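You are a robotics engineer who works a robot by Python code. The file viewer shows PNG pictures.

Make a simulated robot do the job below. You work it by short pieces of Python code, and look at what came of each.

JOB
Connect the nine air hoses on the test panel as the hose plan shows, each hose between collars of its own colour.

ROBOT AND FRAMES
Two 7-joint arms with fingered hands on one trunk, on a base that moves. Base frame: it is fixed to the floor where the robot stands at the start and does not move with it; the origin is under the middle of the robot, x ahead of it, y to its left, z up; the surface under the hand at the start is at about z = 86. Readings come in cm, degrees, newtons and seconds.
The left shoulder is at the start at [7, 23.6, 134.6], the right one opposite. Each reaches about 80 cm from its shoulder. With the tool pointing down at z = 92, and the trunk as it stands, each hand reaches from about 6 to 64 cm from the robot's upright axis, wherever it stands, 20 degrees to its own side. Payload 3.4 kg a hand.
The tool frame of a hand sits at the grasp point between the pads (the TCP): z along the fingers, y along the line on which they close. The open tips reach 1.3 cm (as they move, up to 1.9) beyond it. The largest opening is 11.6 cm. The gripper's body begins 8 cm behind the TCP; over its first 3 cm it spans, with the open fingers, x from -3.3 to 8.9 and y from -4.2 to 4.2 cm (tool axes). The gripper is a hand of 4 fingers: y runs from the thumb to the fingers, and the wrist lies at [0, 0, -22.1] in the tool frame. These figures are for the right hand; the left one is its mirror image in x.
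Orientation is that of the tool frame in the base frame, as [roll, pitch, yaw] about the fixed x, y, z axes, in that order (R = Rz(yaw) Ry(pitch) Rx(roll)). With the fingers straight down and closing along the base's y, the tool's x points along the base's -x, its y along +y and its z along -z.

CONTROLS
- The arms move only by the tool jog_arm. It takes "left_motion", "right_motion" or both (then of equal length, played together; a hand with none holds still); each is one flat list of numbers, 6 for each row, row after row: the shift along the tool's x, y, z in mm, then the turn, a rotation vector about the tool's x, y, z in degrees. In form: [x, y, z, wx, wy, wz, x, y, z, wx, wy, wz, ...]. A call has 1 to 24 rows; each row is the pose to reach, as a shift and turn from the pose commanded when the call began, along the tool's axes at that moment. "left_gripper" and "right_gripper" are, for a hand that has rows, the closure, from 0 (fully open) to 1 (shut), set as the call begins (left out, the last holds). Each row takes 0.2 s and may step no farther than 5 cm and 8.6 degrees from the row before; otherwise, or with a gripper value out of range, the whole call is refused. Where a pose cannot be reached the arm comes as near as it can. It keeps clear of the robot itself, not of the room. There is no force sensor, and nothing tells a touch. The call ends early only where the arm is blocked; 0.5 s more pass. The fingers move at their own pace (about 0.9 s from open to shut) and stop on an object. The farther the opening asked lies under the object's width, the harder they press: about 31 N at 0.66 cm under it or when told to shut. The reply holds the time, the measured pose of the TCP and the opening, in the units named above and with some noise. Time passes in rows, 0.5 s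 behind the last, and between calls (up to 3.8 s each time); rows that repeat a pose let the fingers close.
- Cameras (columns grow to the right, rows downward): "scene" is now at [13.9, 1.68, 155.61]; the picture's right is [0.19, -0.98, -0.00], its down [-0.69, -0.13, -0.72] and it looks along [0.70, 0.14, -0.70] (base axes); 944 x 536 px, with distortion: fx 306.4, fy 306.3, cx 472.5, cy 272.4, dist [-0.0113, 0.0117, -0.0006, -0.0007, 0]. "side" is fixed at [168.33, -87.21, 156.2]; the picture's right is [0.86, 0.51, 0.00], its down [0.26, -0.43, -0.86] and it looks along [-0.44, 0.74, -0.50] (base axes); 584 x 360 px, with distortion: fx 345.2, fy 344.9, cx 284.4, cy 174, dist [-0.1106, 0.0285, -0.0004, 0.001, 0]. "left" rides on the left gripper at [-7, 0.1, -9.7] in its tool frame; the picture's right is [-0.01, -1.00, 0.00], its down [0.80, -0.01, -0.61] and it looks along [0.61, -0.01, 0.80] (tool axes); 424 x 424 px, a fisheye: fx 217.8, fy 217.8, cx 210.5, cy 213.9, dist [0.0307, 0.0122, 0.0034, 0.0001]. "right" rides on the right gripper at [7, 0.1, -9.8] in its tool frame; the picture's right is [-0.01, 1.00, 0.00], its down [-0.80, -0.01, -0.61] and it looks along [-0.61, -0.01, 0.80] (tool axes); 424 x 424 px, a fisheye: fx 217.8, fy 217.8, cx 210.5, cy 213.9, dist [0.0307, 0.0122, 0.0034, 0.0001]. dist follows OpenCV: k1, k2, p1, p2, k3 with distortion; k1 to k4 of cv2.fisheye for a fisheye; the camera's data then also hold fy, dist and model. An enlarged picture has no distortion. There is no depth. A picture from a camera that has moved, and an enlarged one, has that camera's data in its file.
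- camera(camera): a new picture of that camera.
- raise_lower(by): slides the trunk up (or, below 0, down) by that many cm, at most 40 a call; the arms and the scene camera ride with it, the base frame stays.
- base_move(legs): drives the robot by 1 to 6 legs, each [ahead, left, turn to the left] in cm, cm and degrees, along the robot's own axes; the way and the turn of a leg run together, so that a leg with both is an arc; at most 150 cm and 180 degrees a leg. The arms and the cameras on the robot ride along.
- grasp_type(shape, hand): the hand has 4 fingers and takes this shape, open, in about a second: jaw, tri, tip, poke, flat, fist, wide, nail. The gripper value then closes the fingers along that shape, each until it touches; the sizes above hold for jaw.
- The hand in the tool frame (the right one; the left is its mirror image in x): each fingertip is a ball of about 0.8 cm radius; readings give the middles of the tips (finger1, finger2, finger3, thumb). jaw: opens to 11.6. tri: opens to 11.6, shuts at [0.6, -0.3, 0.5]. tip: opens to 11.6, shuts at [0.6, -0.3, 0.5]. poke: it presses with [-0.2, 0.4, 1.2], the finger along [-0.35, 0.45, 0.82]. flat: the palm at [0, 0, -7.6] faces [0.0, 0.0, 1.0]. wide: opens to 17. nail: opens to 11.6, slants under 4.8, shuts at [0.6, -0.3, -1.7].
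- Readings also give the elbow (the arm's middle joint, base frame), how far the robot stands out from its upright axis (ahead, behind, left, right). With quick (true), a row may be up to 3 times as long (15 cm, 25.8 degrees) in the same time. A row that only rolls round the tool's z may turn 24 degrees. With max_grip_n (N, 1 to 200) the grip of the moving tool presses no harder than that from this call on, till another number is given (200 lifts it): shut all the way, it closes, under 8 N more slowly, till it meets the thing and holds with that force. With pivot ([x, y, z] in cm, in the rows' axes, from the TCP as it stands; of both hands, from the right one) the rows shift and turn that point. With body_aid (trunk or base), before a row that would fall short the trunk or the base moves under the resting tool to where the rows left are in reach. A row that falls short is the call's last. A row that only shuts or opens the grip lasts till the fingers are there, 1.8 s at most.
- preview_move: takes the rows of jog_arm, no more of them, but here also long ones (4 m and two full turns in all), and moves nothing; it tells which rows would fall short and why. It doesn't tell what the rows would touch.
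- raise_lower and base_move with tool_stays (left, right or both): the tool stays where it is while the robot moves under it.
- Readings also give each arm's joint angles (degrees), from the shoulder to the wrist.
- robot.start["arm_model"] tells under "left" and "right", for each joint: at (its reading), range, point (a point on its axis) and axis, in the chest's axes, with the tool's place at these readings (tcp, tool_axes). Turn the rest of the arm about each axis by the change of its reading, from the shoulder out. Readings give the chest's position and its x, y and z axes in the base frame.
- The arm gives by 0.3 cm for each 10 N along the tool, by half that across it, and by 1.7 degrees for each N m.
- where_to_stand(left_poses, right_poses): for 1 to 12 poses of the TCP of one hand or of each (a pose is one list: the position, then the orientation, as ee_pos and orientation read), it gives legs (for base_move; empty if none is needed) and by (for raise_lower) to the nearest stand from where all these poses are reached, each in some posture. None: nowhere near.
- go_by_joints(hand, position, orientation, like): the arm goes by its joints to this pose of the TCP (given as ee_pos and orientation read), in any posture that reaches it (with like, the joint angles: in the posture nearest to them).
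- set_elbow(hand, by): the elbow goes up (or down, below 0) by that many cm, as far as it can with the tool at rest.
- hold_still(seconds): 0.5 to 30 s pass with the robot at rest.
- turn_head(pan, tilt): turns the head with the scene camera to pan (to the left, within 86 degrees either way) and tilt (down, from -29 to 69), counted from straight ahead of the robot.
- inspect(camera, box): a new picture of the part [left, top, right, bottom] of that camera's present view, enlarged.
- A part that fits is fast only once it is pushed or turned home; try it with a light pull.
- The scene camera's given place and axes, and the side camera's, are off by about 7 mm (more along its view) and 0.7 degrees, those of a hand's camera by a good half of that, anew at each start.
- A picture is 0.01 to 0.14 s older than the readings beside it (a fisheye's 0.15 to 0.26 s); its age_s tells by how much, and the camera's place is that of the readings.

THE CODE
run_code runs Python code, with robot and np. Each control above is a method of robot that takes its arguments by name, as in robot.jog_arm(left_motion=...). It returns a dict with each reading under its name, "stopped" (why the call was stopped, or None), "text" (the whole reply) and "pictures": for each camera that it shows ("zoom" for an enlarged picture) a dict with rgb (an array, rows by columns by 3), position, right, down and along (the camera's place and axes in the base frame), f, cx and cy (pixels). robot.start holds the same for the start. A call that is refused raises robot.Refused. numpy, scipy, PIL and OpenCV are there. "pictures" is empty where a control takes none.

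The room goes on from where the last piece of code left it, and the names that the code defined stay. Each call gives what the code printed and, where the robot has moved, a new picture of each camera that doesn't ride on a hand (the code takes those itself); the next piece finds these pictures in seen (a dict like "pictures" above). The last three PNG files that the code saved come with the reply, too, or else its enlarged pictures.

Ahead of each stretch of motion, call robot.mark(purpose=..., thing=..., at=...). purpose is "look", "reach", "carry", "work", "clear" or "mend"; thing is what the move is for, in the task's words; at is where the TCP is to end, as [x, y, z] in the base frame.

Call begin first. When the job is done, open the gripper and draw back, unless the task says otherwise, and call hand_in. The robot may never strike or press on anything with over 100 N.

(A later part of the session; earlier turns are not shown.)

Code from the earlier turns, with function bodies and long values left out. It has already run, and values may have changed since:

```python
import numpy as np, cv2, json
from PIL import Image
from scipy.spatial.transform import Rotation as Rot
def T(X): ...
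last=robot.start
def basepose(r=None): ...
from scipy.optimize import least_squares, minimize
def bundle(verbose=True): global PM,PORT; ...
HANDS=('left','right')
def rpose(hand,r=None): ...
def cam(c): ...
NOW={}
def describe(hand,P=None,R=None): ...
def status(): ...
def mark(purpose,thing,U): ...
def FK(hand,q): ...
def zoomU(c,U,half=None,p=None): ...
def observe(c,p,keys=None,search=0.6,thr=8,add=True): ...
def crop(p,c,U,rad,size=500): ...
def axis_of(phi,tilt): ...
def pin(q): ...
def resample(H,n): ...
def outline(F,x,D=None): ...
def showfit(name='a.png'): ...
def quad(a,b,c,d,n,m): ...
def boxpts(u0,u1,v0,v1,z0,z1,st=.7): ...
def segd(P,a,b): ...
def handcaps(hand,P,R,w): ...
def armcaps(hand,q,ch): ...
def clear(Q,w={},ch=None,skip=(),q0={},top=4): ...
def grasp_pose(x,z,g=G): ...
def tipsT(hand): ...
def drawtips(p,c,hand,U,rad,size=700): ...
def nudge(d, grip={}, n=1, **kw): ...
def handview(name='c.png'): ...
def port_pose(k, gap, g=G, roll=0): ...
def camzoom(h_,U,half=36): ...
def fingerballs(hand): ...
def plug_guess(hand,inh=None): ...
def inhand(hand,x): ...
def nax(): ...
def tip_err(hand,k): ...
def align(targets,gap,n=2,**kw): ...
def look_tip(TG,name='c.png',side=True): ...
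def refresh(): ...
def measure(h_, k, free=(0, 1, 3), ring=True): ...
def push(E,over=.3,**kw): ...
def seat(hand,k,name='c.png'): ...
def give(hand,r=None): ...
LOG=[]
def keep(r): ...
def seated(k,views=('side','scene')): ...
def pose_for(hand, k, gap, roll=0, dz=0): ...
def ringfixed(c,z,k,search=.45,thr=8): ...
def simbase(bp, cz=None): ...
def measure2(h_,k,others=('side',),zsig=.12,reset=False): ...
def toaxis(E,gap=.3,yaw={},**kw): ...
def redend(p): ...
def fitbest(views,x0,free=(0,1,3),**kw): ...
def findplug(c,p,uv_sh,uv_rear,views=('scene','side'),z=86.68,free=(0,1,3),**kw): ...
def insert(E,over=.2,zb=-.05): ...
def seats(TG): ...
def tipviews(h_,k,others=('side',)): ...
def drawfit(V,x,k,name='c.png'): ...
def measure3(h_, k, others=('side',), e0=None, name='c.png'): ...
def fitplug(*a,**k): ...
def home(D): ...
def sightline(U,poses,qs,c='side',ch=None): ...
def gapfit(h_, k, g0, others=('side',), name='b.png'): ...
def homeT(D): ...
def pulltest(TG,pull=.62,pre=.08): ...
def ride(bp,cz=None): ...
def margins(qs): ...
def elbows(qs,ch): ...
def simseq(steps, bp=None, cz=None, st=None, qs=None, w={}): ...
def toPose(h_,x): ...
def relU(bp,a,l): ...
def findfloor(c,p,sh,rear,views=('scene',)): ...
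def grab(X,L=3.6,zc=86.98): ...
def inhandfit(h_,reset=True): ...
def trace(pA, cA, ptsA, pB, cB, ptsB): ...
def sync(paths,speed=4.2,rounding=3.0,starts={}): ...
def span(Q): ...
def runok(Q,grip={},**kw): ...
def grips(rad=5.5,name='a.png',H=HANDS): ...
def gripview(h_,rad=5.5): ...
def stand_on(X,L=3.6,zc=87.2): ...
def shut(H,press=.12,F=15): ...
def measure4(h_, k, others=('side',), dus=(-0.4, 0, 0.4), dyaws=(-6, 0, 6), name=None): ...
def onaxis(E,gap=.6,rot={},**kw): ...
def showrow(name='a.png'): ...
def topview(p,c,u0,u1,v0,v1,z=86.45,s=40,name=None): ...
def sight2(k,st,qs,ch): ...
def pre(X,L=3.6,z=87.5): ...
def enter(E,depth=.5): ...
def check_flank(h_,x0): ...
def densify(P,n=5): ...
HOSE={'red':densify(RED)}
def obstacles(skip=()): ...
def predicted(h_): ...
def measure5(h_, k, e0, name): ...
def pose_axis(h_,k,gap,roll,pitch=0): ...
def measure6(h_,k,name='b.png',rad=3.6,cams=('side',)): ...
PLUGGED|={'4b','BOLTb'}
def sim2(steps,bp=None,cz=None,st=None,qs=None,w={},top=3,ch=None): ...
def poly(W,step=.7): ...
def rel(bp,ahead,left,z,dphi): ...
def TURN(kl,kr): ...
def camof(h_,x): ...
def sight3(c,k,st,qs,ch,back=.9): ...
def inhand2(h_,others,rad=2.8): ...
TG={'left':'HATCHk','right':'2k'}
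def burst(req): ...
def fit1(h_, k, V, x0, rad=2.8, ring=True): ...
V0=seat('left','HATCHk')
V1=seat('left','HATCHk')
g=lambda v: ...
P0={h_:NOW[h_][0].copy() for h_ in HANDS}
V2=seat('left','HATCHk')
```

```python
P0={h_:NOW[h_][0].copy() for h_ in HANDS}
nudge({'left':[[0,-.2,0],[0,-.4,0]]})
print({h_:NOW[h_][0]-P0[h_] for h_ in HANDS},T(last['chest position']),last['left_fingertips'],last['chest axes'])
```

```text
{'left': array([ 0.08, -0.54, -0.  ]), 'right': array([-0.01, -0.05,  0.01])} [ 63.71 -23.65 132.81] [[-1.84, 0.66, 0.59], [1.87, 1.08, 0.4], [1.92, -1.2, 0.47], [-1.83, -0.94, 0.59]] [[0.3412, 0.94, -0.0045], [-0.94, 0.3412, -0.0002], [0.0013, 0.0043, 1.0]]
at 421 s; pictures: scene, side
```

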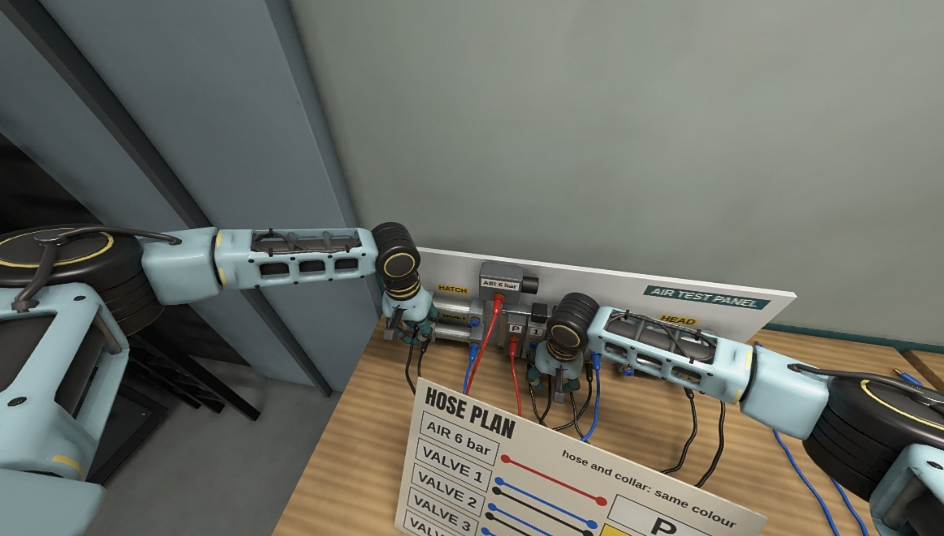

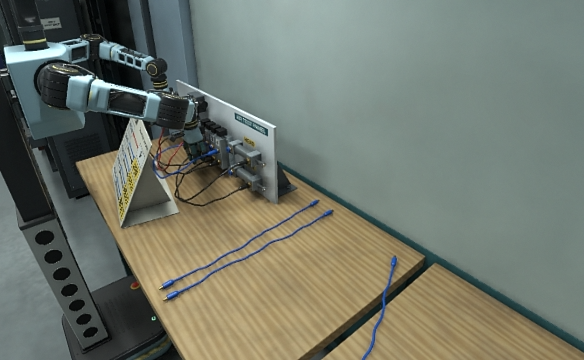

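```python
V3=seat('left','HATCHk'); Image.fromarray(np.hstack([g(V2),g(V3)])).save('c.png')
```

```text
at 421 s; pictures: c.png
```

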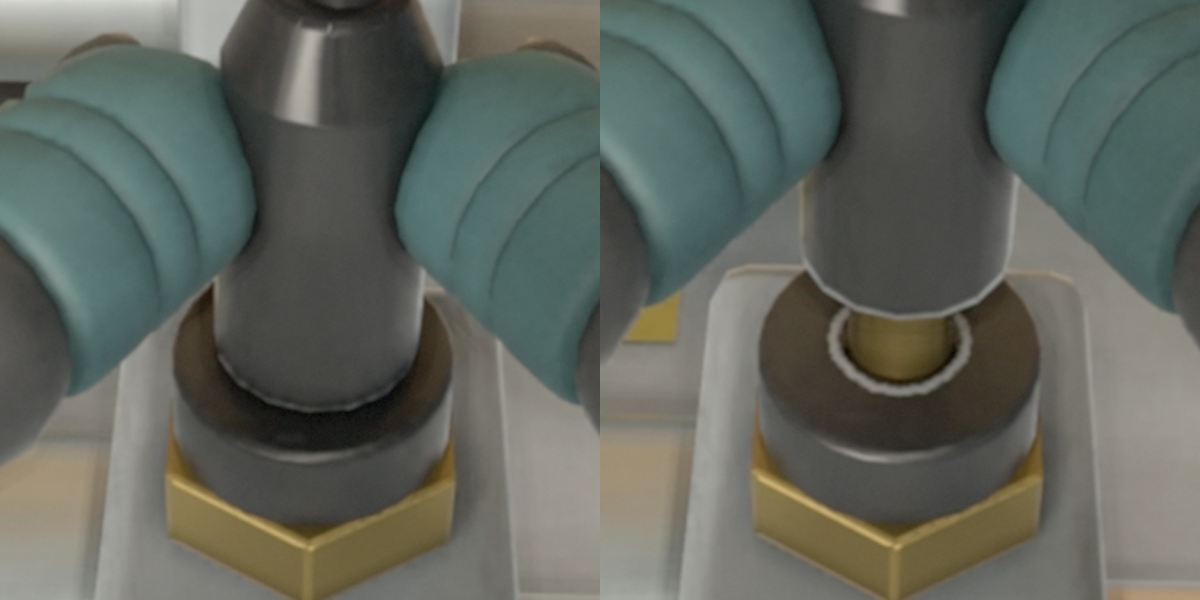

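```python
mark('work','press black hose plug home in HATCH',[43.9,24.7,101.8])
print(describe('left'),describe('right'))
P0={h_:NOW[h_][0].copy() for h_ in HANDS}
nudge({'left':[[0,-.7,.02],[0,-1.2,.04],[0,-.8,.05],[0,-.3,.05],[0,.2,.05],[0,.9,.05],[0,1.6,.05],[0,2.2,.05]],'right':[[0,0,0]]*5+[[0,.1,0],[0,.3,0],[0,.5,0]]})
print({h_:NOW[h_][0]-P0[h_] for h_ in HANDS},T(last['chest position']),last['left_fingertips'],last['chest axes'])
```

```text
[ 43.81  24.11 101.89  91.22   2.2    0.09] [72.31 23.48 93.04 87.95  3.37  0.05]
{'left': array([0.04, 0.83, 0.08]), 'right': array([ 0.14,  0.59, -0.01])} [ 63.7  -24.66 132.82] [[-1.84, 0.66, 0.59], [1.87, 1.08, 0.4], [1.92, -1.2, 0.47], [-1.83, -0.94, 0.59]] [[0.3413, 0.94, 0.0033], [-0.94, 0.3413, -0.0005], [-0.0016, -0.0029, 1.0]]
at 424 s; pictures: scene, side
```

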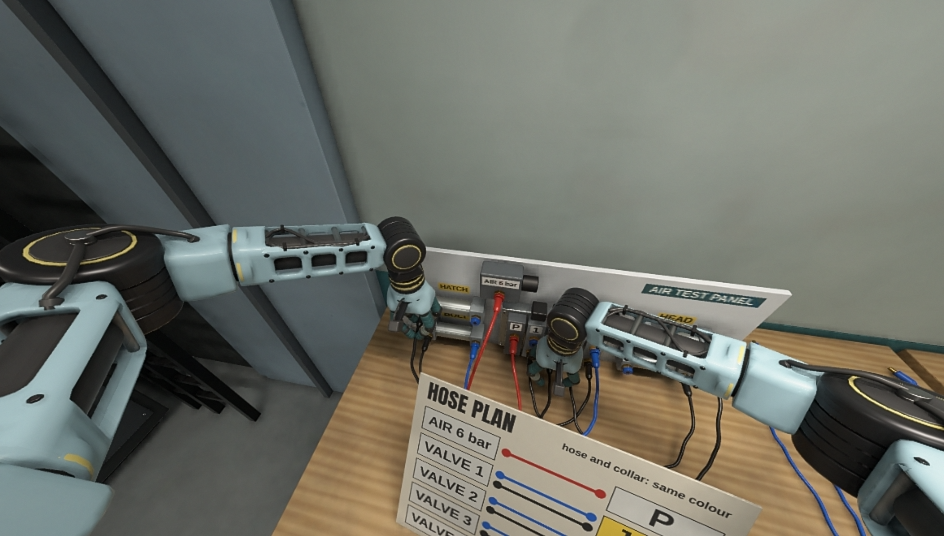

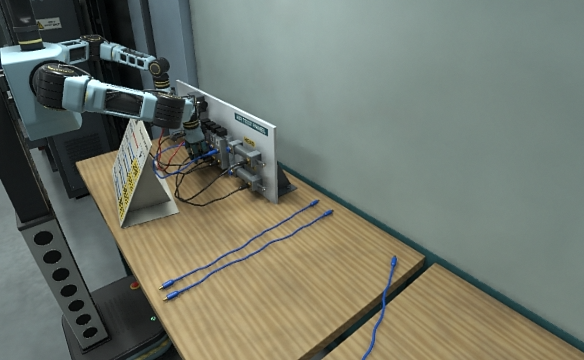

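```python
V4=seat('left','HATCHk'); Image.fromarray(np.hstack([g(V1),g(V4)])).save('c.png')
```

```text
at 424 s; pictures: c.png
```

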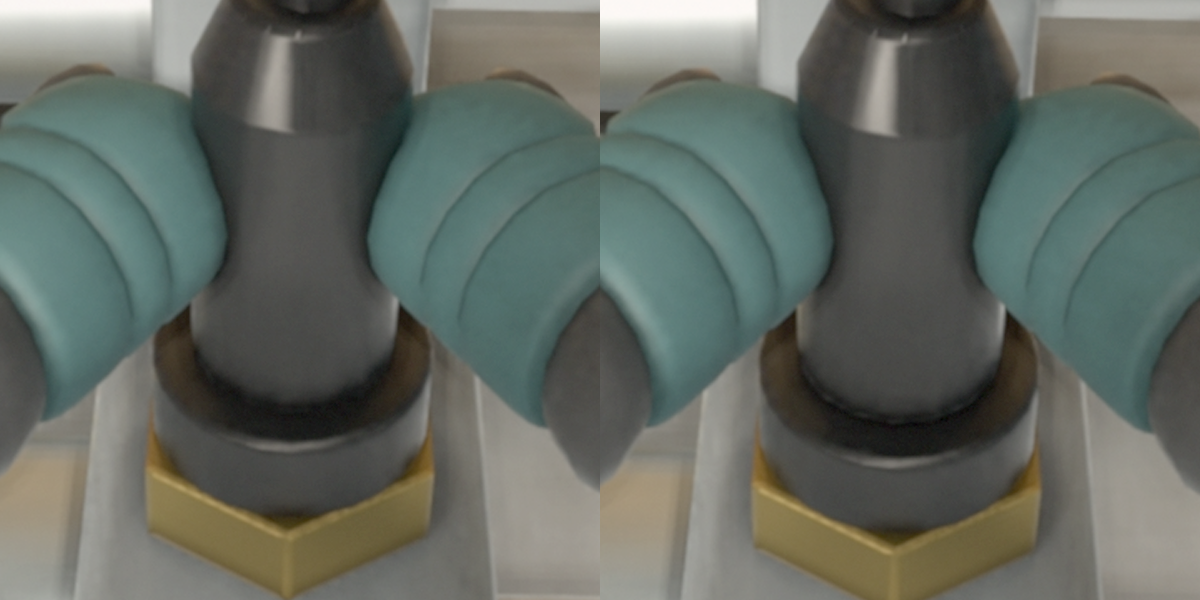

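```python
for r in LOG:
    L=rpose('left',r)[0]; R_=rpose('right',r)[0]; near=[]
    for h_,P in (('left',L),('right',R_)):
        k=min(PORT,key=lambda k:np.linalg.norm(PORT[k]-P-[0,3.6,0])); d=PORT[k]-P-[0,3.6,0]
        if np.linalg.norm(d)<2.6: near.append('%s %s v%.2f w%.2f'%(h_[0],k,-d[1],r[h_+'_width']))
    if near:
        bp=basepose(r); print('%.1f'%r['time_s'],'chest %.2f'%(T(r['chest position'])[1]-bp[1]),'pitch %.1f'%(1000*r['chest axes'][0][2]),' | '.join(near))
```

```text
51.3 chest 0.39 pitch -2.9 l 1k v-2.25 w0.78
52.4 chest 0.40 pitch -3.0 l 1k v-1.57 w0.69
53.8 chest 0.24 pitch -2.2 l 1k v-0.57 w0.69
55.2 chest 0.00 pitch -0.9 l 1k v0.04 w0.69
55.8 chest 0.42 pitch -3.3 l 1k v-0.00 w0.69
56.6 chest 0.35 pitch -3.0 l 1k v0.07 w2.36
81.6 chest 0.39 pitch -2.7 r P v-1.90 w0.58
82.8 chest 0.39 pitch -2.7 r P v-1.55 w0.86
104.5 chest 0.58 pitch -3.0 r P v-2.01 w1.07
107.9 chest -0.23 pitch 3.0 r P v-1.05 w1.06
109.0 chest 0.49 pitch -2.8 r P v-1.28 w0.97
110.1 chest 0.50 pitch -3.0 r P v-1.51 w0.88
111.3 chest 0.43 pitch -2.5 r P v-0.95 w0.73
112.7 chest 0.29 pitch -0.7 r P v-0.10 w0.81
114.1 chest 0.27 pitch -0.5 r P v0.46 w0.64
117.9 chest 0.48 pitch -3.3 r P v0.70 w1.66
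119.0 chest 0.58 pitch -2.9 r P v-0.86 w1.79
120.4 chest 0.60 pitch -3.1 r P v-0.85 w0.00
121.6 chest 0.15 pitch 0.4 r P v-0.76 w0.00
122.7 chest 0.29 pitch -1.4 r P v-0.50 w0.00
123.7 chest 0.78 pitch -4.4 r P v-0.55 w0.00
124.4 chest 0.55 pitch -2.8 r P v-0.55 w2.01
128.5 chest 0.52 pitch -2.5 l AIR v-1.99 w1.10
129.5 chest 0.51 pitch -2.3 l AIR v-0.94 w1.10
130.9 chest 0.23 pitch -0.5 l AIR v0.11 w1.10
132.0 chest 0.76 pitch -3.6 l AIR v-0.05 w1.10
132.8 chest 0.59 pitch -2.2 l AIR v0.13 w2.66
216.2 chest 0.08 pitch -2.6 r 4k v-2.23 w0.39
232.7 chest 0.02 pitch -2.9 l BOLTk v-2.19 w0.06 | r 4k v-2.17 w0.37
233.6 chest 0.02 pitch -3.0 l BOLTk v-2.03 w0.06 | r 4k v-2.07 w0.37
234.7 chest -0.01 pitch -1.7 l BOLTk v-1.10 w0.06 | r 4k v-0.86 w0.37
235.9 chest -0.57 pitch 2.0 l BOLTk v-0.48 w0.06 | r 4k v-0.35 w0.37
237.0 chest -0.58 pitch 2.1 l BOLTk v0.00 w0.06 | r 4k v0.15 w0.37
238.2 chest 0.27 pitch -3.7 l BOLTk v-0.19 w0.05 | r 4k v0.06 w0.37
239.4 chest 0.14 pitch -2.9 l BOLTk v0.08 w2.55 | r 4k v0.01 w2.66
288.1 chest 0.59 pitch -3.1 l 3k v-2.30 w0.88 | r HEADk v-2.11 w0.79
289.1 chest 0.54 pitch -3.2 l 3k v-2.08 w0.88 | r HEADk v-1.74 w0.79
290.2 chest 0.40 pitch -1.9 l 3k v-1.11 w0.88 | r HEADk v-0.85 w0.79
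291.4 chest -0.33 pitch 4.3 l 3k v-0.50 w0.88 | r HEADk v-0.18 w0.78
292.7 chest -0.20 pitch 3.5 l 3k v0.00 w0.88 | r HEADk v0.61 w0.68
298.4 chest 0.45 pitch -2.5 l 3k v-0.12 w0.88 | r HEADk v-0.43 w2.40
299.5 chest 0.49 pitch -2.8 l 3k v-0.13 w0.88 | r HEADk v-0.22 w0.10
300.5 chest 0.45 pitch -2.4 l 3k v-0.19 w0.88 | r HEADk v-0.07 w0.00
302.5 chest -0.01 pitch 1.1 l 3k v-0.19 w1.75 | r HEADk v0.07 w0.00
303.5 chest 0.72 pitch -4.6 l 3k v0.15 w1.75 | r HEADk v-0.14 w0.00
304.5 chest 0.55 pitch -3.2 l 3k v-0.01 w1.75 | r HEADk v-0.11 w2.89
328.9 chest 0.28 pitch -3.0 r 4b v-2.21 w0.96
329.8 chest 0.27 pitch -3.0 l BOLTb v-2.04 w0.98 | r 4b v-1.95 w0.96
331.3 chest 0.47 pitch -2.6 l BOLTb v-0.53 w0.70 | r 4b v-0.57 w0.96
338.1 chest 0.21 pitch -1.2 r 4b v-0.25 w0.95
339.0 chest -0.00 pitch -0.5 l BOLTb v-1.83 w0.49 | r 4b v-0.34 w0.95
340.2 chest 0.26 pitch -2.1 l BOLTb v-1.27 w0.49 | r 4b v-0.23 w2.09
341.5 chest 0.08 pitch -0.5 l BOLTb v-1.02 w0.49 | r 4b v-0.33 w2.09
343.1 chest 0.32 pitch -2.9 l BOLTb v-1.31 w0.49 | r 4b v-0.18 w2.09
344.2 chest 0.24 pitch -1.5 l BOLTb v-0.75 w0.49 | r 4b v-0.29 w2.09
345.4 chest 0.06 pitch -0.5 l BOLTb v-0.28 w0.43 | r 4b v-0.32 w2.09
346.5 chest 0.11 pitch -0.7 l BOLTb v0.04 w0.43 | r 4b v-0.31 w2.09
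348.1 chest 0.32 pitch -2.9 l BOLTb v-0.15 w2.38 | r 4b v-0.30 w2.09
349.1 chest 0.33 pitch -2.9 l BOLTb v-0.06 w0.27 | r 4b v-0.02 w0.26
350.5 chest -0.16 pitch 1.2 l BOLTb v-0.07 w0.10 | r 4b v0.41 w0.17
351.6 chest 0.91 pitch -5.4 l BOLTb v-0.07 w0.13 | r 4b v0.15 w0.17
352.7 chest -0.07 pitch -3.2 l BOLTb v-0.11 w2.53 | r 4b v0.22 w2.50
382.0 chest 0.58 pitch -3.0 l HATCHk v-2.13 w0.92 | r 2k v-2.30 w0.88
402.1 chest 0.22 pitch -1.3 l HATCHk v-0.74 w0.86 | r 2k v-0.73 w0.88
403.5 chest -0.02 pitch 0.9 l HATCHk v0.25 w0.63 | r 2k v0.51 w0.81
405.4 chest 0.42 pitch -3.1 l HATCHk v-0.58 w2.29 | r 2k v-0.30 w0.61
407.6 chest 0.40 pitch -3.1 l HATCHk v-0.28 w2.29 | r 2k v0.10 w1.79
408.7 chest 0.39 pitch -3.1 l HATCHk v0.02 w0.30 | r 2k v0.01 w0.11
410.0 chest -0.40 pitch 3.3 l HATCHk v0.22 w0.01 | r 2k v0.06 w0.10
410.9 chest 0.65 pitch -4.4 l HATCHk v0.07 w0.01 | r 2k v0.02 w0.10
411.7 chest 0.88 pitch -6.6 l HATCHk v0.04 w0.01 | r 2k v-0.07 w0.11
412.7 chest 0.75 pitch -5.4 l HATCHk v-0.14 w0.01 | r 2k v-0.44 w2.13
413.9 chest 0.36 pitch -2.8 l HATCHk v-0.92 w0.01 | r 2k v-0.47 w1.89
416.4 chest -0.15 pitch 2.1 l HATCHk v0.18 w0.01 | r 2k v0.50 w1.89
417.9 chest -0.43 pitch 4.3 l HATCHk v0.40 w0.01 | r 2k v0.05 w1.89
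420.0 chest 0.77 pitch -5.4 l HATCHk v0.07 w0.00 | r 2k v-0.47 w1.89
421.0 chest 0.66 pitch -4.5 l HATCHk v-0.46 w0.00 | r 2k v-0.64 w1.89
424.2 chest -0.35 pitch 3.3 l HATCHk v0.32 w0.00 | r 2k v-0.00 w1.89
at 424 s; pictures: none, as the robot has not moved
```

```python
A=[];y=[];y2=[];A2=[];ts=[]
for r in LOG:
    c=np.array(r['chest position']); ax=np.array(r['chest axes']); 
    def rel_(p): return ax@(np.array(p)-c)
    E_=sum(rel_(r[h_+'_elbow']) for h_ in HANDS); 
    W_=sum(rel_(np.array(r[h_+'_ee_pos'])-15*Rot.from_euler('xyz',r[h_+'_orientation'],degrees=True).as_matrix()[:,2]) for h_ in HANDS)
    A.append([1,E_[0]/100,W_[0]/100]); y.append(1000*ax[0][2]); A2.append([1,E_[1]/100,W_[1]/100]); y2.append(1000*ax[1][2]); ts.append(r['time_s'])
A=np.array(A);y=np.array(y);A2=np.array(A2);y2=np.array(y2)
for M,v in ((A,y),(A2,y2)):
    s=least_squares(lambda p:M@p-v,[0,0,0],loss='cauchy',f_scale=.15); print(s.x,'mad',np.median(np.abs(M@s.x-v)),'range',M[:,1:].min(0),M[:,1:].max(0))
    s=least_squares(lambda p:p[0]+p[1]*(M[:,1]+M[:,2])-v,[0,0],loss='cauchy',f_scale=.15); print(s.x)
print(robot.start['chest axes'],robot.start['left_ee_pos'],robot.start['left_elbow'])
```

```text
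[ 0.42 -2.6  -2.12] mad 0.14670646002048393 range [0.24 0.6 ] [0.63 1.06]
[ 0.49 -2.35]
[-0.01 -2.6  -2.16] mad 0.06970967265780945 range [-0.36 -0.72] [0.3  0.48]
[-0.02 -2.32]
[[1.0, 0.0, -0.0018], [0.0, 1.0, 0.0001], [0.0018, -0.0001, 1.0]] [30.84, 16.13, 98.29] [9.52, 35.27, 109.91]
at 424 s; pictures: none, as the robot has not moved
```

```python
mark('work','light pull on black hose plug in HATCH',NOW['left'][0])
P0={h_:NOW[h_][0].copy() for h_ in HANDS}
nudge({'left':[[0,-.6,0],[0,-1.1,0],[0,-1.3,0]],'right':[[-.05,0,0]]*3},grip={'right':1},max_grip_n=22)
def lean(): return 1000*last['chest axes'][0][2]+3.0
print({h_:NOW[h_][0]-P0[h_] for h_ in HANDS},'lean',lean(),last['right_fingertips'])
```

```text
{'left': array([ 0.04, -0.18, -0.01]), 'right': array([-0.09,  0.43, -0.21])} lean 0.8999999999999999 [[1.86, 0.97, 0.59], [-1.92, 1.62, 0.51], [-1.87, -1.3, 0.51], [1.83, -1.01, 0.57]]
at 425 s; pictures: scene, side
```

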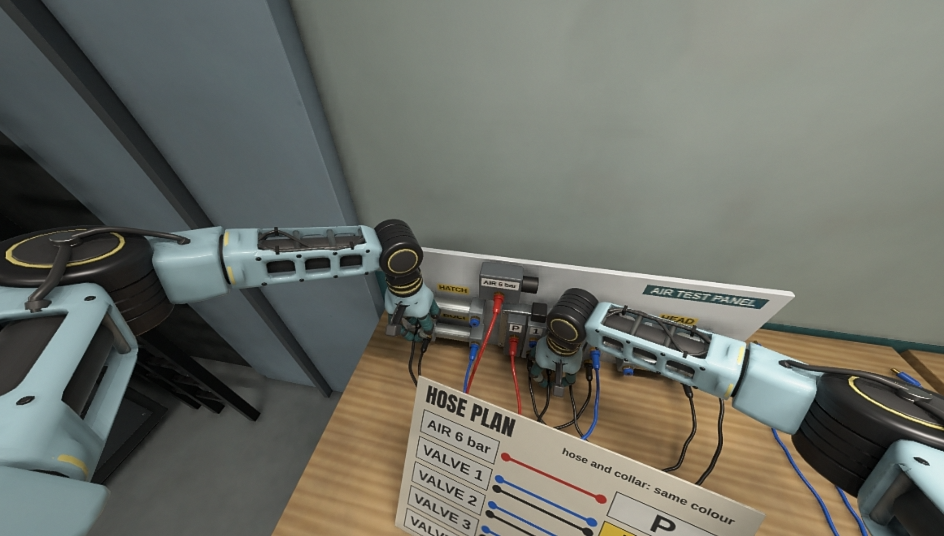

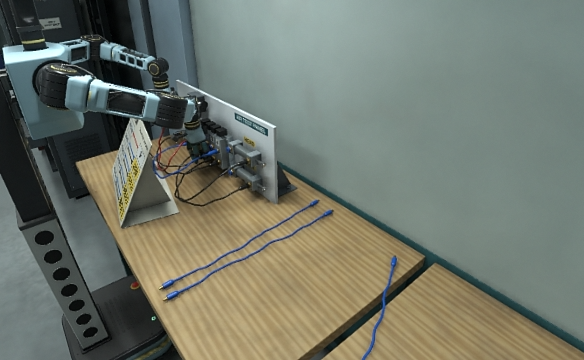

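```python
def seats2(TG): Image.fromarray(np.hstack([g(seat(h_,k)) for h_,k in TG.items()])).save('c.png')
seats2(TG)
```

```text
at 426 s; pictures: c.png
```

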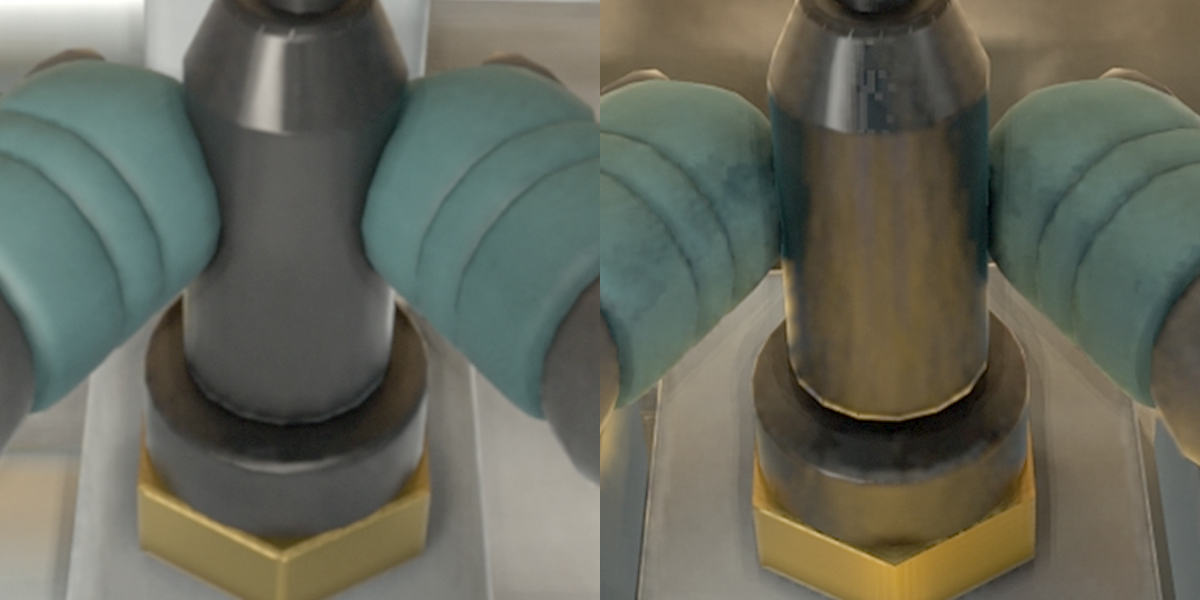

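```python
mark('work','press black hose plug home in valve 2',NOW['right'][0]+[0,.15,0])
P0={h_:NOW[h_][0].copy() for h_ in HANDS}
nudge({'right':[[0,.25,0],[0,.5,0],[0,.68,0]],'left':[[0,0,0]]*3})
print({h_:NOW[h_][0]-P0[h_] for h_ in HANDS},'lean',lean(),last['right_fingertips'])
```

```text
{'left': array([-0.01, -0.02,  0.01]), 'right': array([-0.03,  0.22, -0.1 ])} lean 2.1 [[1.89, 0.9, 0.62], [-1.92, 1.26, 0.43], [-1.89, -1.01, 0.38], [1.83, -1.01, 0.57]]
at 427 s; pictures: scene, side
```

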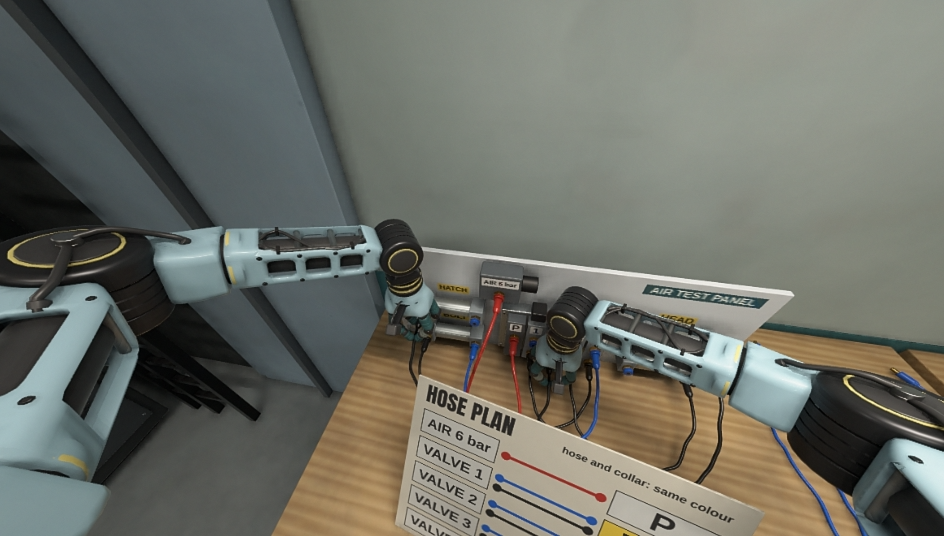

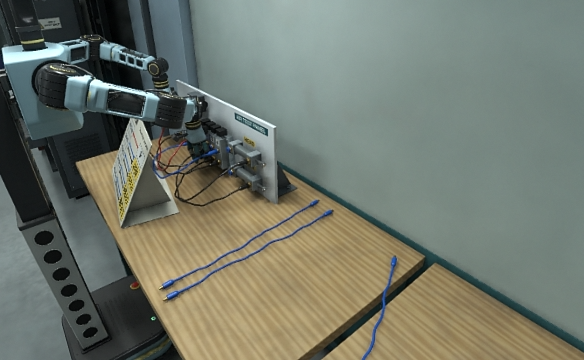

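```python
seats2(TG)
```

```text
at 427 s; pictures: c.png
```

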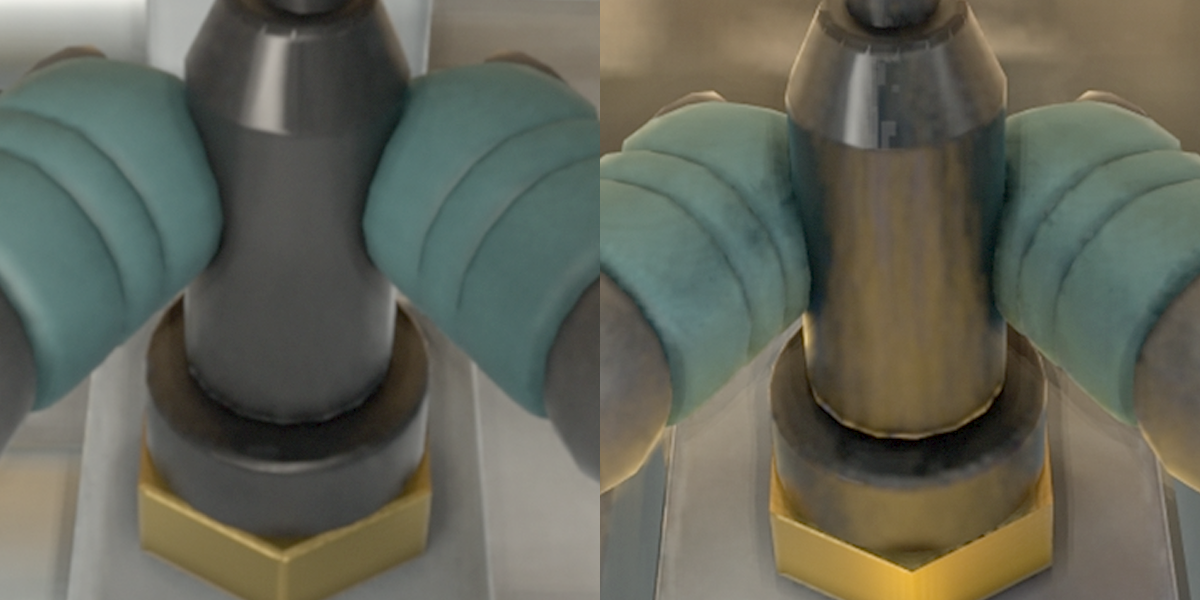

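```python
P0={h_:NOW[h_][0].copy() for h_ in HANDS}
nudge({'right':[[0,.2,0],[0,.4,0]],'left':[[0,.1,0],[0,.2,0]]})
print({h_:NOW[h_][0]-P0[h_] for h_ in HANDS},'lean',lean(),last['right_fingertips'])
```

```text
{'left': array([-0.  ,  0.01,  0.01]), 'right': array([-0.01,  0.04, -0.02])} lean 4.2 [[1.89, 0.9, 0.62], [-1.92, 1.23, 0.48], [-1.89, -1.01, 0.38], [1.83, -1.01, 0.57]]
at 427 s; pictures: scene, side
```

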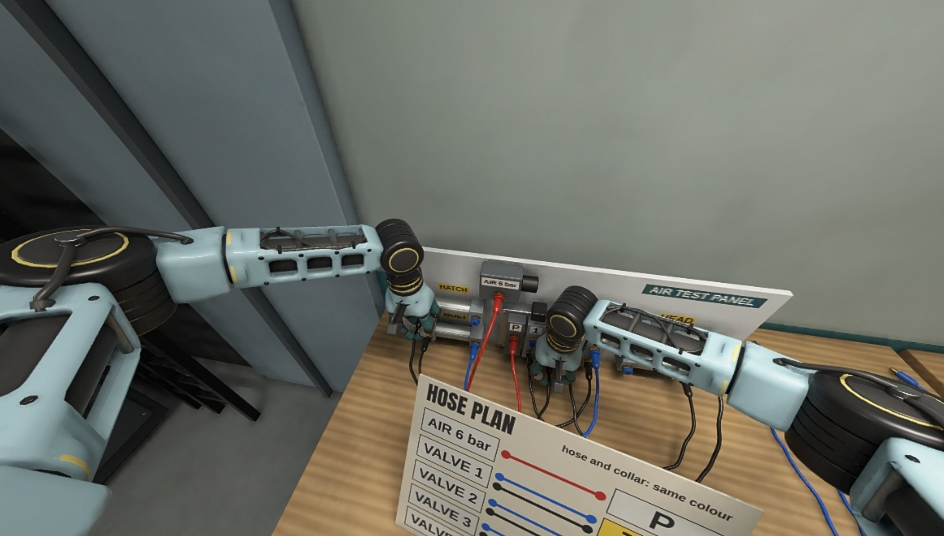

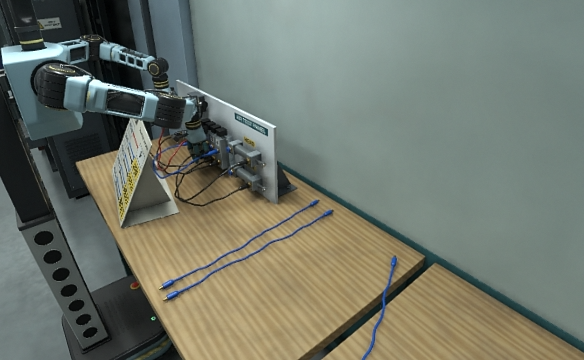

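```python
seats2(TG)
```

```text
at 427 s; pictures: c.png
```

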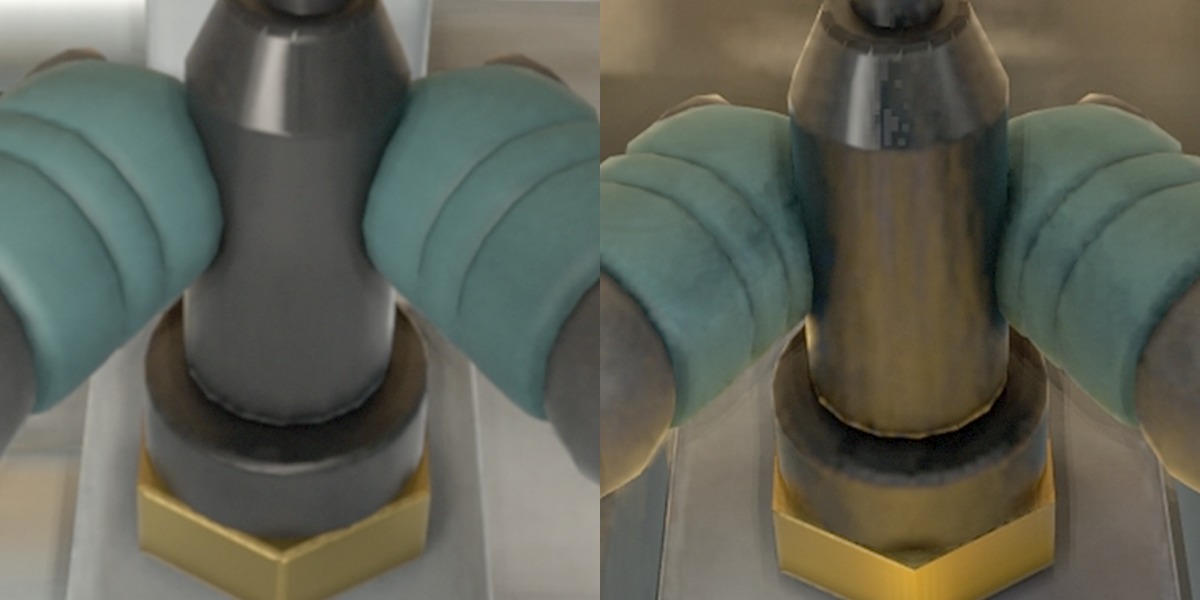

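```python
mark('work','light pull on black hose plugs in valve 2 and HATCH',NOW['right'][0])
P0={h_:NOW[h_][0].copy() for h_ in HANDS}
nudge({'right':[[0,0,.15],[0,0,.25],[0,-.4,.25],[0,-.9,.25],[0,-1.25,.25]],'left':[[0,0,0],[0,0,0],[0,-.25,0],[0,-.55,0],[0,-.8,0]]})
print({h_:NOW[h_][0]-P0[h_] for h_ in HANDS},'lean',lean(),last['right_fingertips'])
```

```text
{'left': array([-0.1 , -0.06, -0.1 ]), 'right': array([ 0.09, -0.17,  0.09])} lean -3.1000000000000005 [[1.89, 0.9, 0.62], [-1.88, 1.33, 0.47], [-1.89, -1.01, 0.38], [1.83, -1.01, 0.57]]
at 429 s; pictures: scene, side
```

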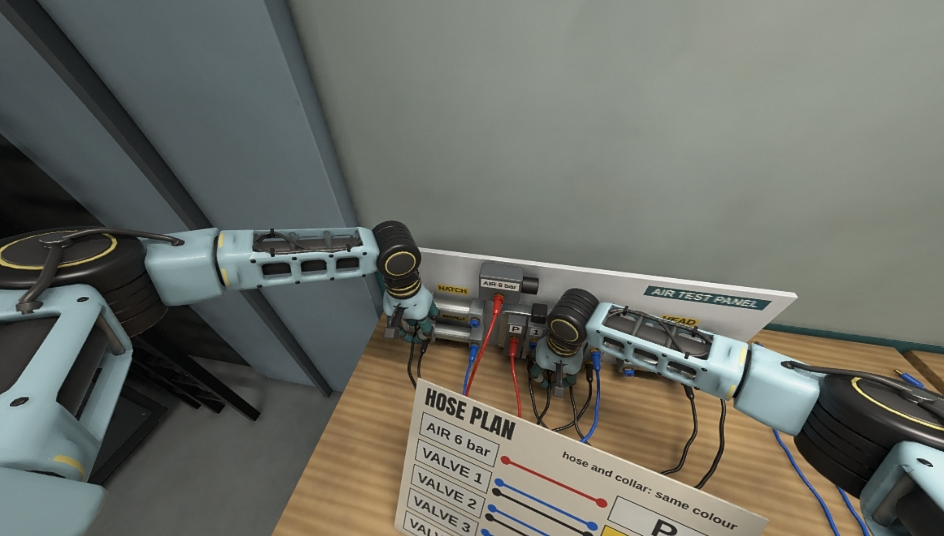

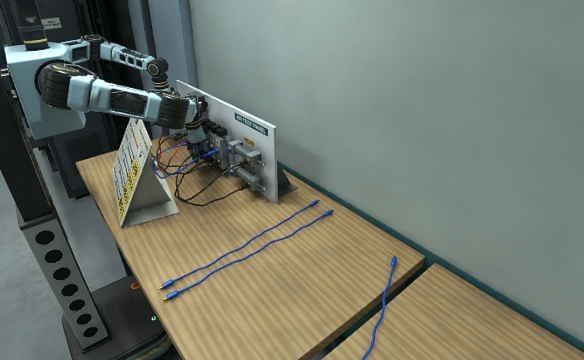

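```python
seats2(TG)
```

```text
at 429 s; pictures: c.png
```

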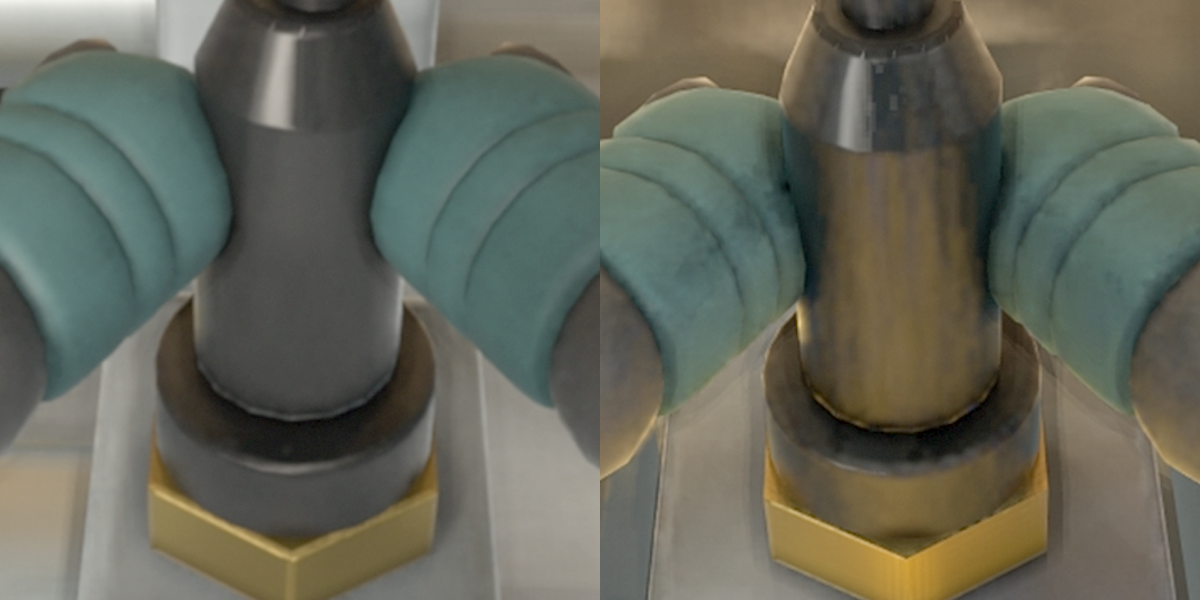

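```python
mark('work','snug black hose plug in HATCH',NOW['left'][0])
nudge({'left':[[0,.6,.05],[0,1.25,.1]],'right':[[0,.4,0],[0,.75,0]]}); print('lean',lean())
PLUGGED|={'2k','HATCHk'}
HOSE['k2']=poly([[72.4,24.5,92.8],[72,17,92.3],[69,10,92],[62,6,93],[53,7,95.5],[46,12,98.5],[43.9,19,101],[43.8,25,101.5]])
RET={'left':[[43.9,24.2,105,91,1.5,0],[44.5,22,110,92,0,0],[47,18.5,116,98,0,0],[50,16.8,120,105,0,0]],
     'right':[[72.4,24,96.3,88,3,0],[72.5,22.3,102,88,1,0],[79,18,111,62,0,0],[92,12,117.5,15,0,0]]}
st,qs,ch=sim2([RET],w={'left':2.4,'right':1.9},top=7)
seats2(TG)
```

```text
lean 2.8
right/link/1b 0.3@0; right/tip/1b 0.5@0; right/tip/2k 0.7@0; right/link/3b 0.7@0; right/tip/3b 0.9@0; left/tip/HATCHk 0.9@0; right/tip/3k 1.1@0; right/cam/sign 6.6@3; left/tip/sign 6.7@6; both// 17.5@2 | n 14
    span max 42.3
    {'left': ([109, 44, -94, 112, 106, -94, -8], 'min 21@j6'), 'right': ([86, 77, -72, 127, 98, -102, 37], 'min 13@j6')} {'left': array([ 23.,   3., 139.]), 'right': array([113.,  -9., 133.])}
at 430 s; pictures: scene, side, c.png
```

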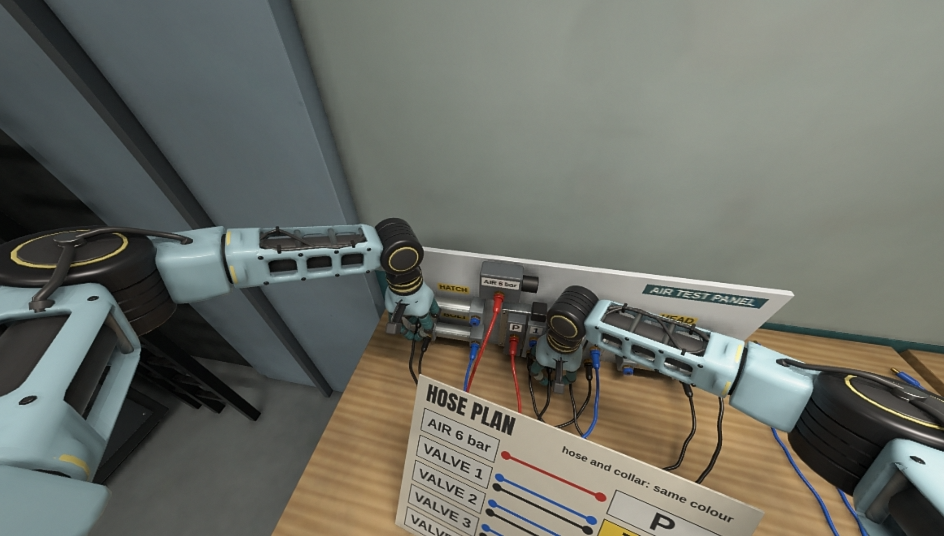

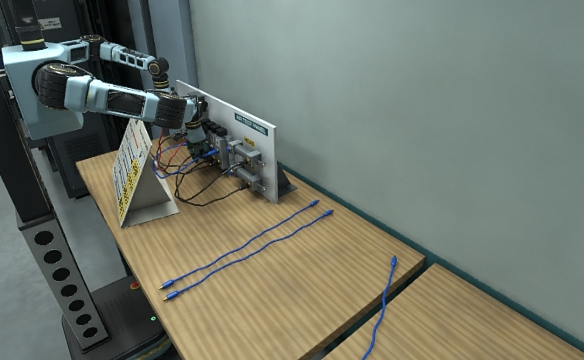

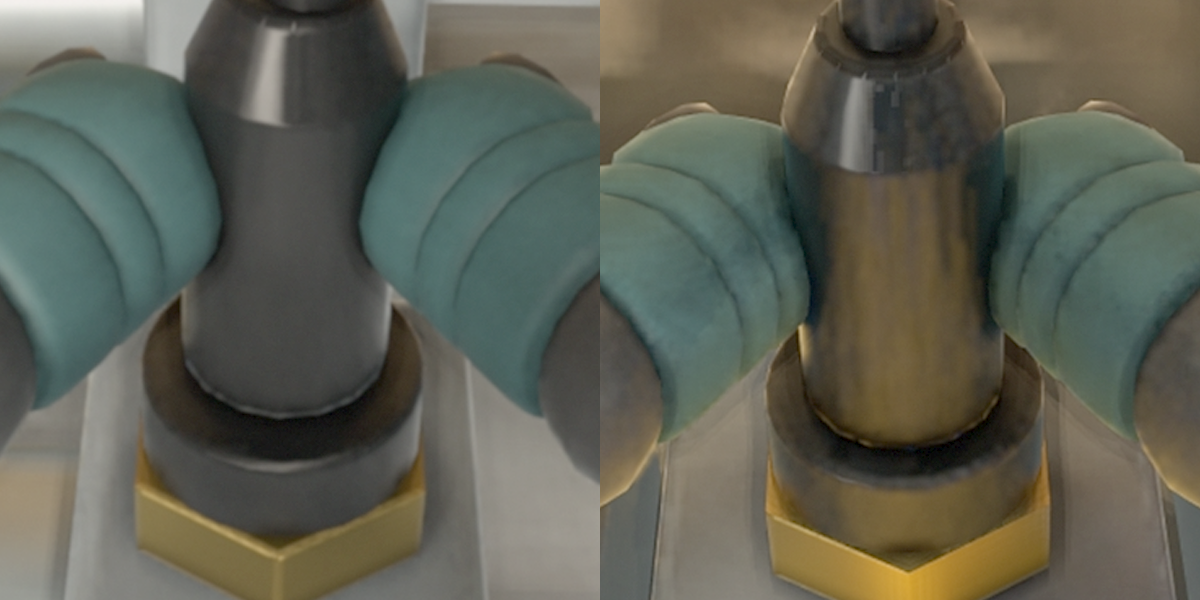

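```python
nudge({'left':[[0,.2,.12],[0,.4,.22]],'right':[[0,0,0],[0,.05,0]]}); print('lean',lean()); Va=seat('left','HATCHk')
mark('clear','black hose between valve 2 and HATCH',RET['left'][-1])
nudge({'left':[[0,-.5,0],[0,-.8,0]],'right':[[0,-.3,0],[0,-.55,0]]},grip={'left':.79,'right':.84}); print('lean',lean()); status()
Image.fromarray(np.hstack([g(Va)[:,60:540]]+[g(seat(h_,k))[:,60:540] for h_,k in TG.items()])).save('c.png')
```

```text
lean 4.8
lean -0.20000000000000018
left [ 43.73  25.03 102.21  91.16   2.02   0.12] w 2.48 elb [ 22.71   3.64 132.8 ] q [92.3, 45.7, -107.5, 98.4, 87.4, -72.9, -35.8]
right [72.24 24.13 93.23 87.9   3.33  0.06] w 2.05 elb [ 97.15   6.82 123.75] q [70.0, 26.6, -94.5, 86.7, 69.2, -74.4, -24.0]
base [ 63.93 -24.47  90.  ] chest z 132.75 t 432.5
at 433 s; pictures: scene, side, c.png
```

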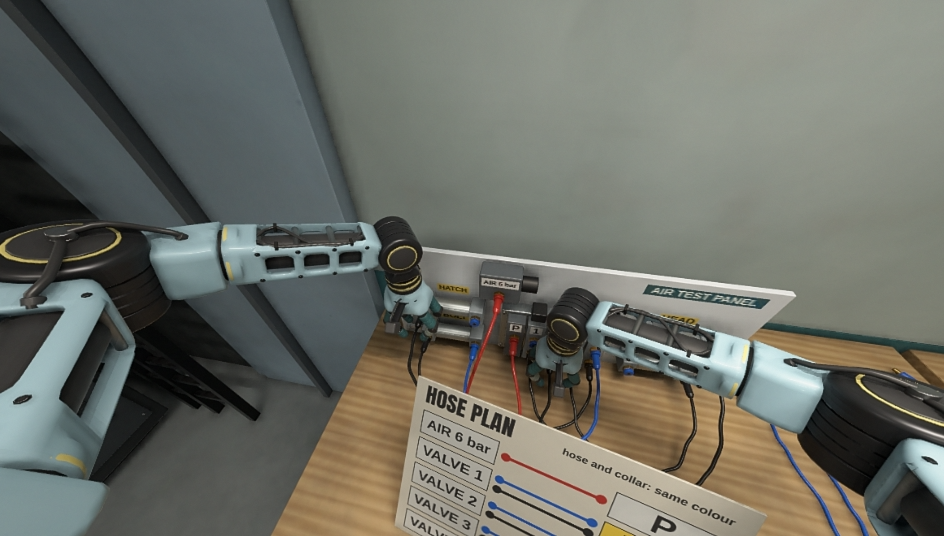

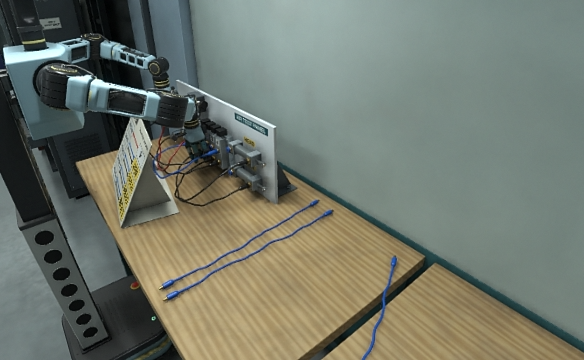

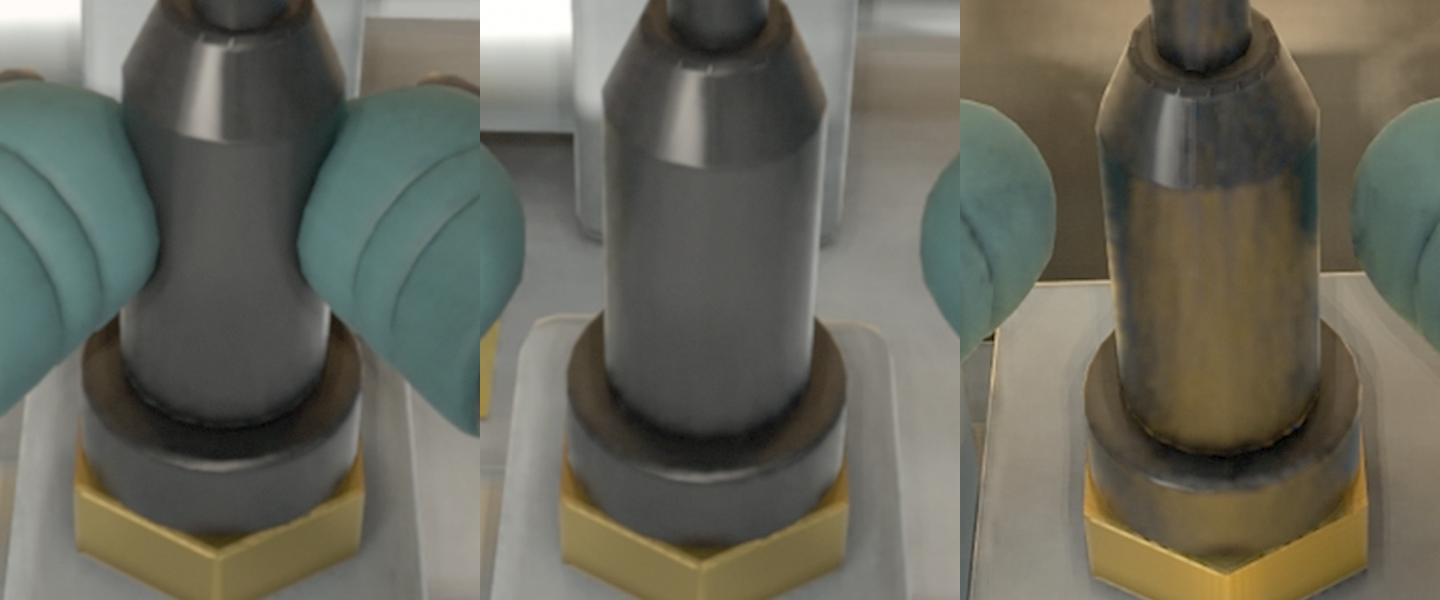

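```python
Q=sync(RET); clear(Q,{'left':2.4,'right':2.0}); runok(Q)
```

```text
right/link/1b 0.6@0; right/tip/1b 0.8@0; right/tip/2k 0.9@0; right/link/3b 1.0@0; right/cam/sign 6.6@3; left/tip/sign 6.7@6; both// 17.4@2 | n 14
{"left joints allow a turn about the tool's z of": [160.0, -180.0], "right joints allow a turn about the tool's z of": [130.0, -200.0]}
None
left [ 50.04  16.71 119.85 105.03  -0.02   0.07] w 2.48 elb [ 22.24   2.75 139.64] q [109.5, 45.3, -94.3, 114.1, 106.3, -93.1, -6.1]
right [ 92.12  12.02 117.62  15.4   -0.07  -0.17] w 2.04 elb [113.35  -8.71 133.02] q [86.4, 77.8, -71.7, 128.8, 98.9, -102.0, 36.5]
base [ 63.84 -24.33  90.2 ] chest z 132.77 t 436.5
[[-1.88, 1.97, 0.5], [1.92, 2.02, 0.48], [1.87, -2.04, 0.5], [-1.76, -1.99, 0.38]] [[1.85, 1.74, 0.41], [-1.91, 1.63, 0.48], [-1.82, -1.69, 0.52], [1.89, -1.66, 0.3]]
at 437 s; pictures: scene, side
```

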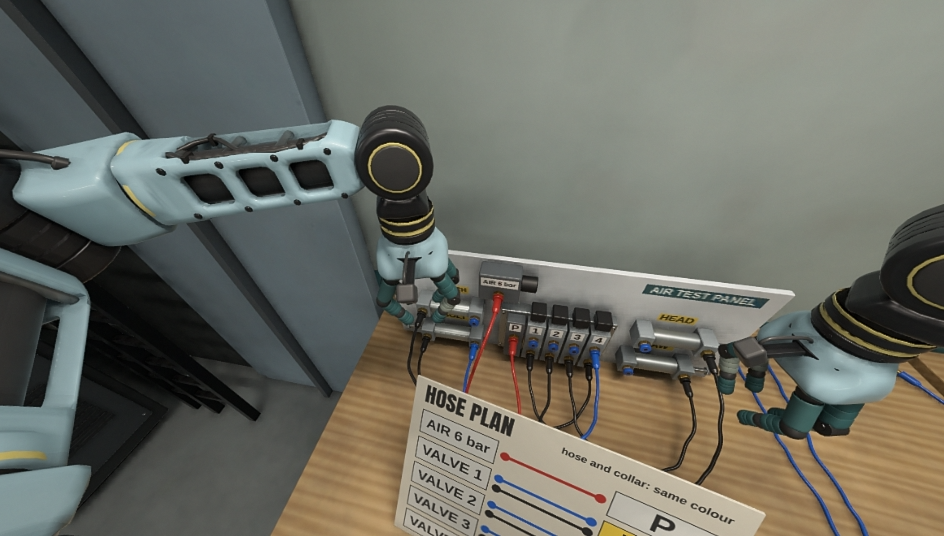

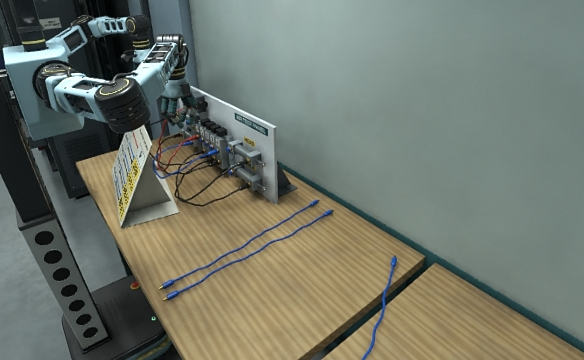

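```python
def seatsheet(c,keys,name,rad=2.2,sz=280,cols=6):
    p=cam(c); ims=[]
    for k in keys:
        U=PORT[k]-nax()*.6
        try: im=g(crop(zoomU(c,U,None if c not in HANDS else 36,p=p),c,U,rad,sz))
        except Exception as e: im=np.zeros((sz,sz,3),np.uint8)
        im=np.ascontiguousarray(im); cv2.putText(im,k,(4,18),0,.6,(255,255,0),2); ims.append(im)
    while len(ims)%cols: ims.append(np.zeros((sz,sz,3),np.uint8))
    Image.fromarray(np.vstack([np.hstack(ims[i:i+cols]) for i in range(0,len(ims),cols)])).save(name)
K=[k for k in PORT if k in PLUGGED]
seatsheet('scene',K,'a.png',sz=400,cols=4); seatsheet('side',K,'b.png',sz=400,cols=4); seatsheet('left',K,'c.png',sz=400,cols=4)
```

```text
at 437 s; pictures: a.png, b.png, c.png
```

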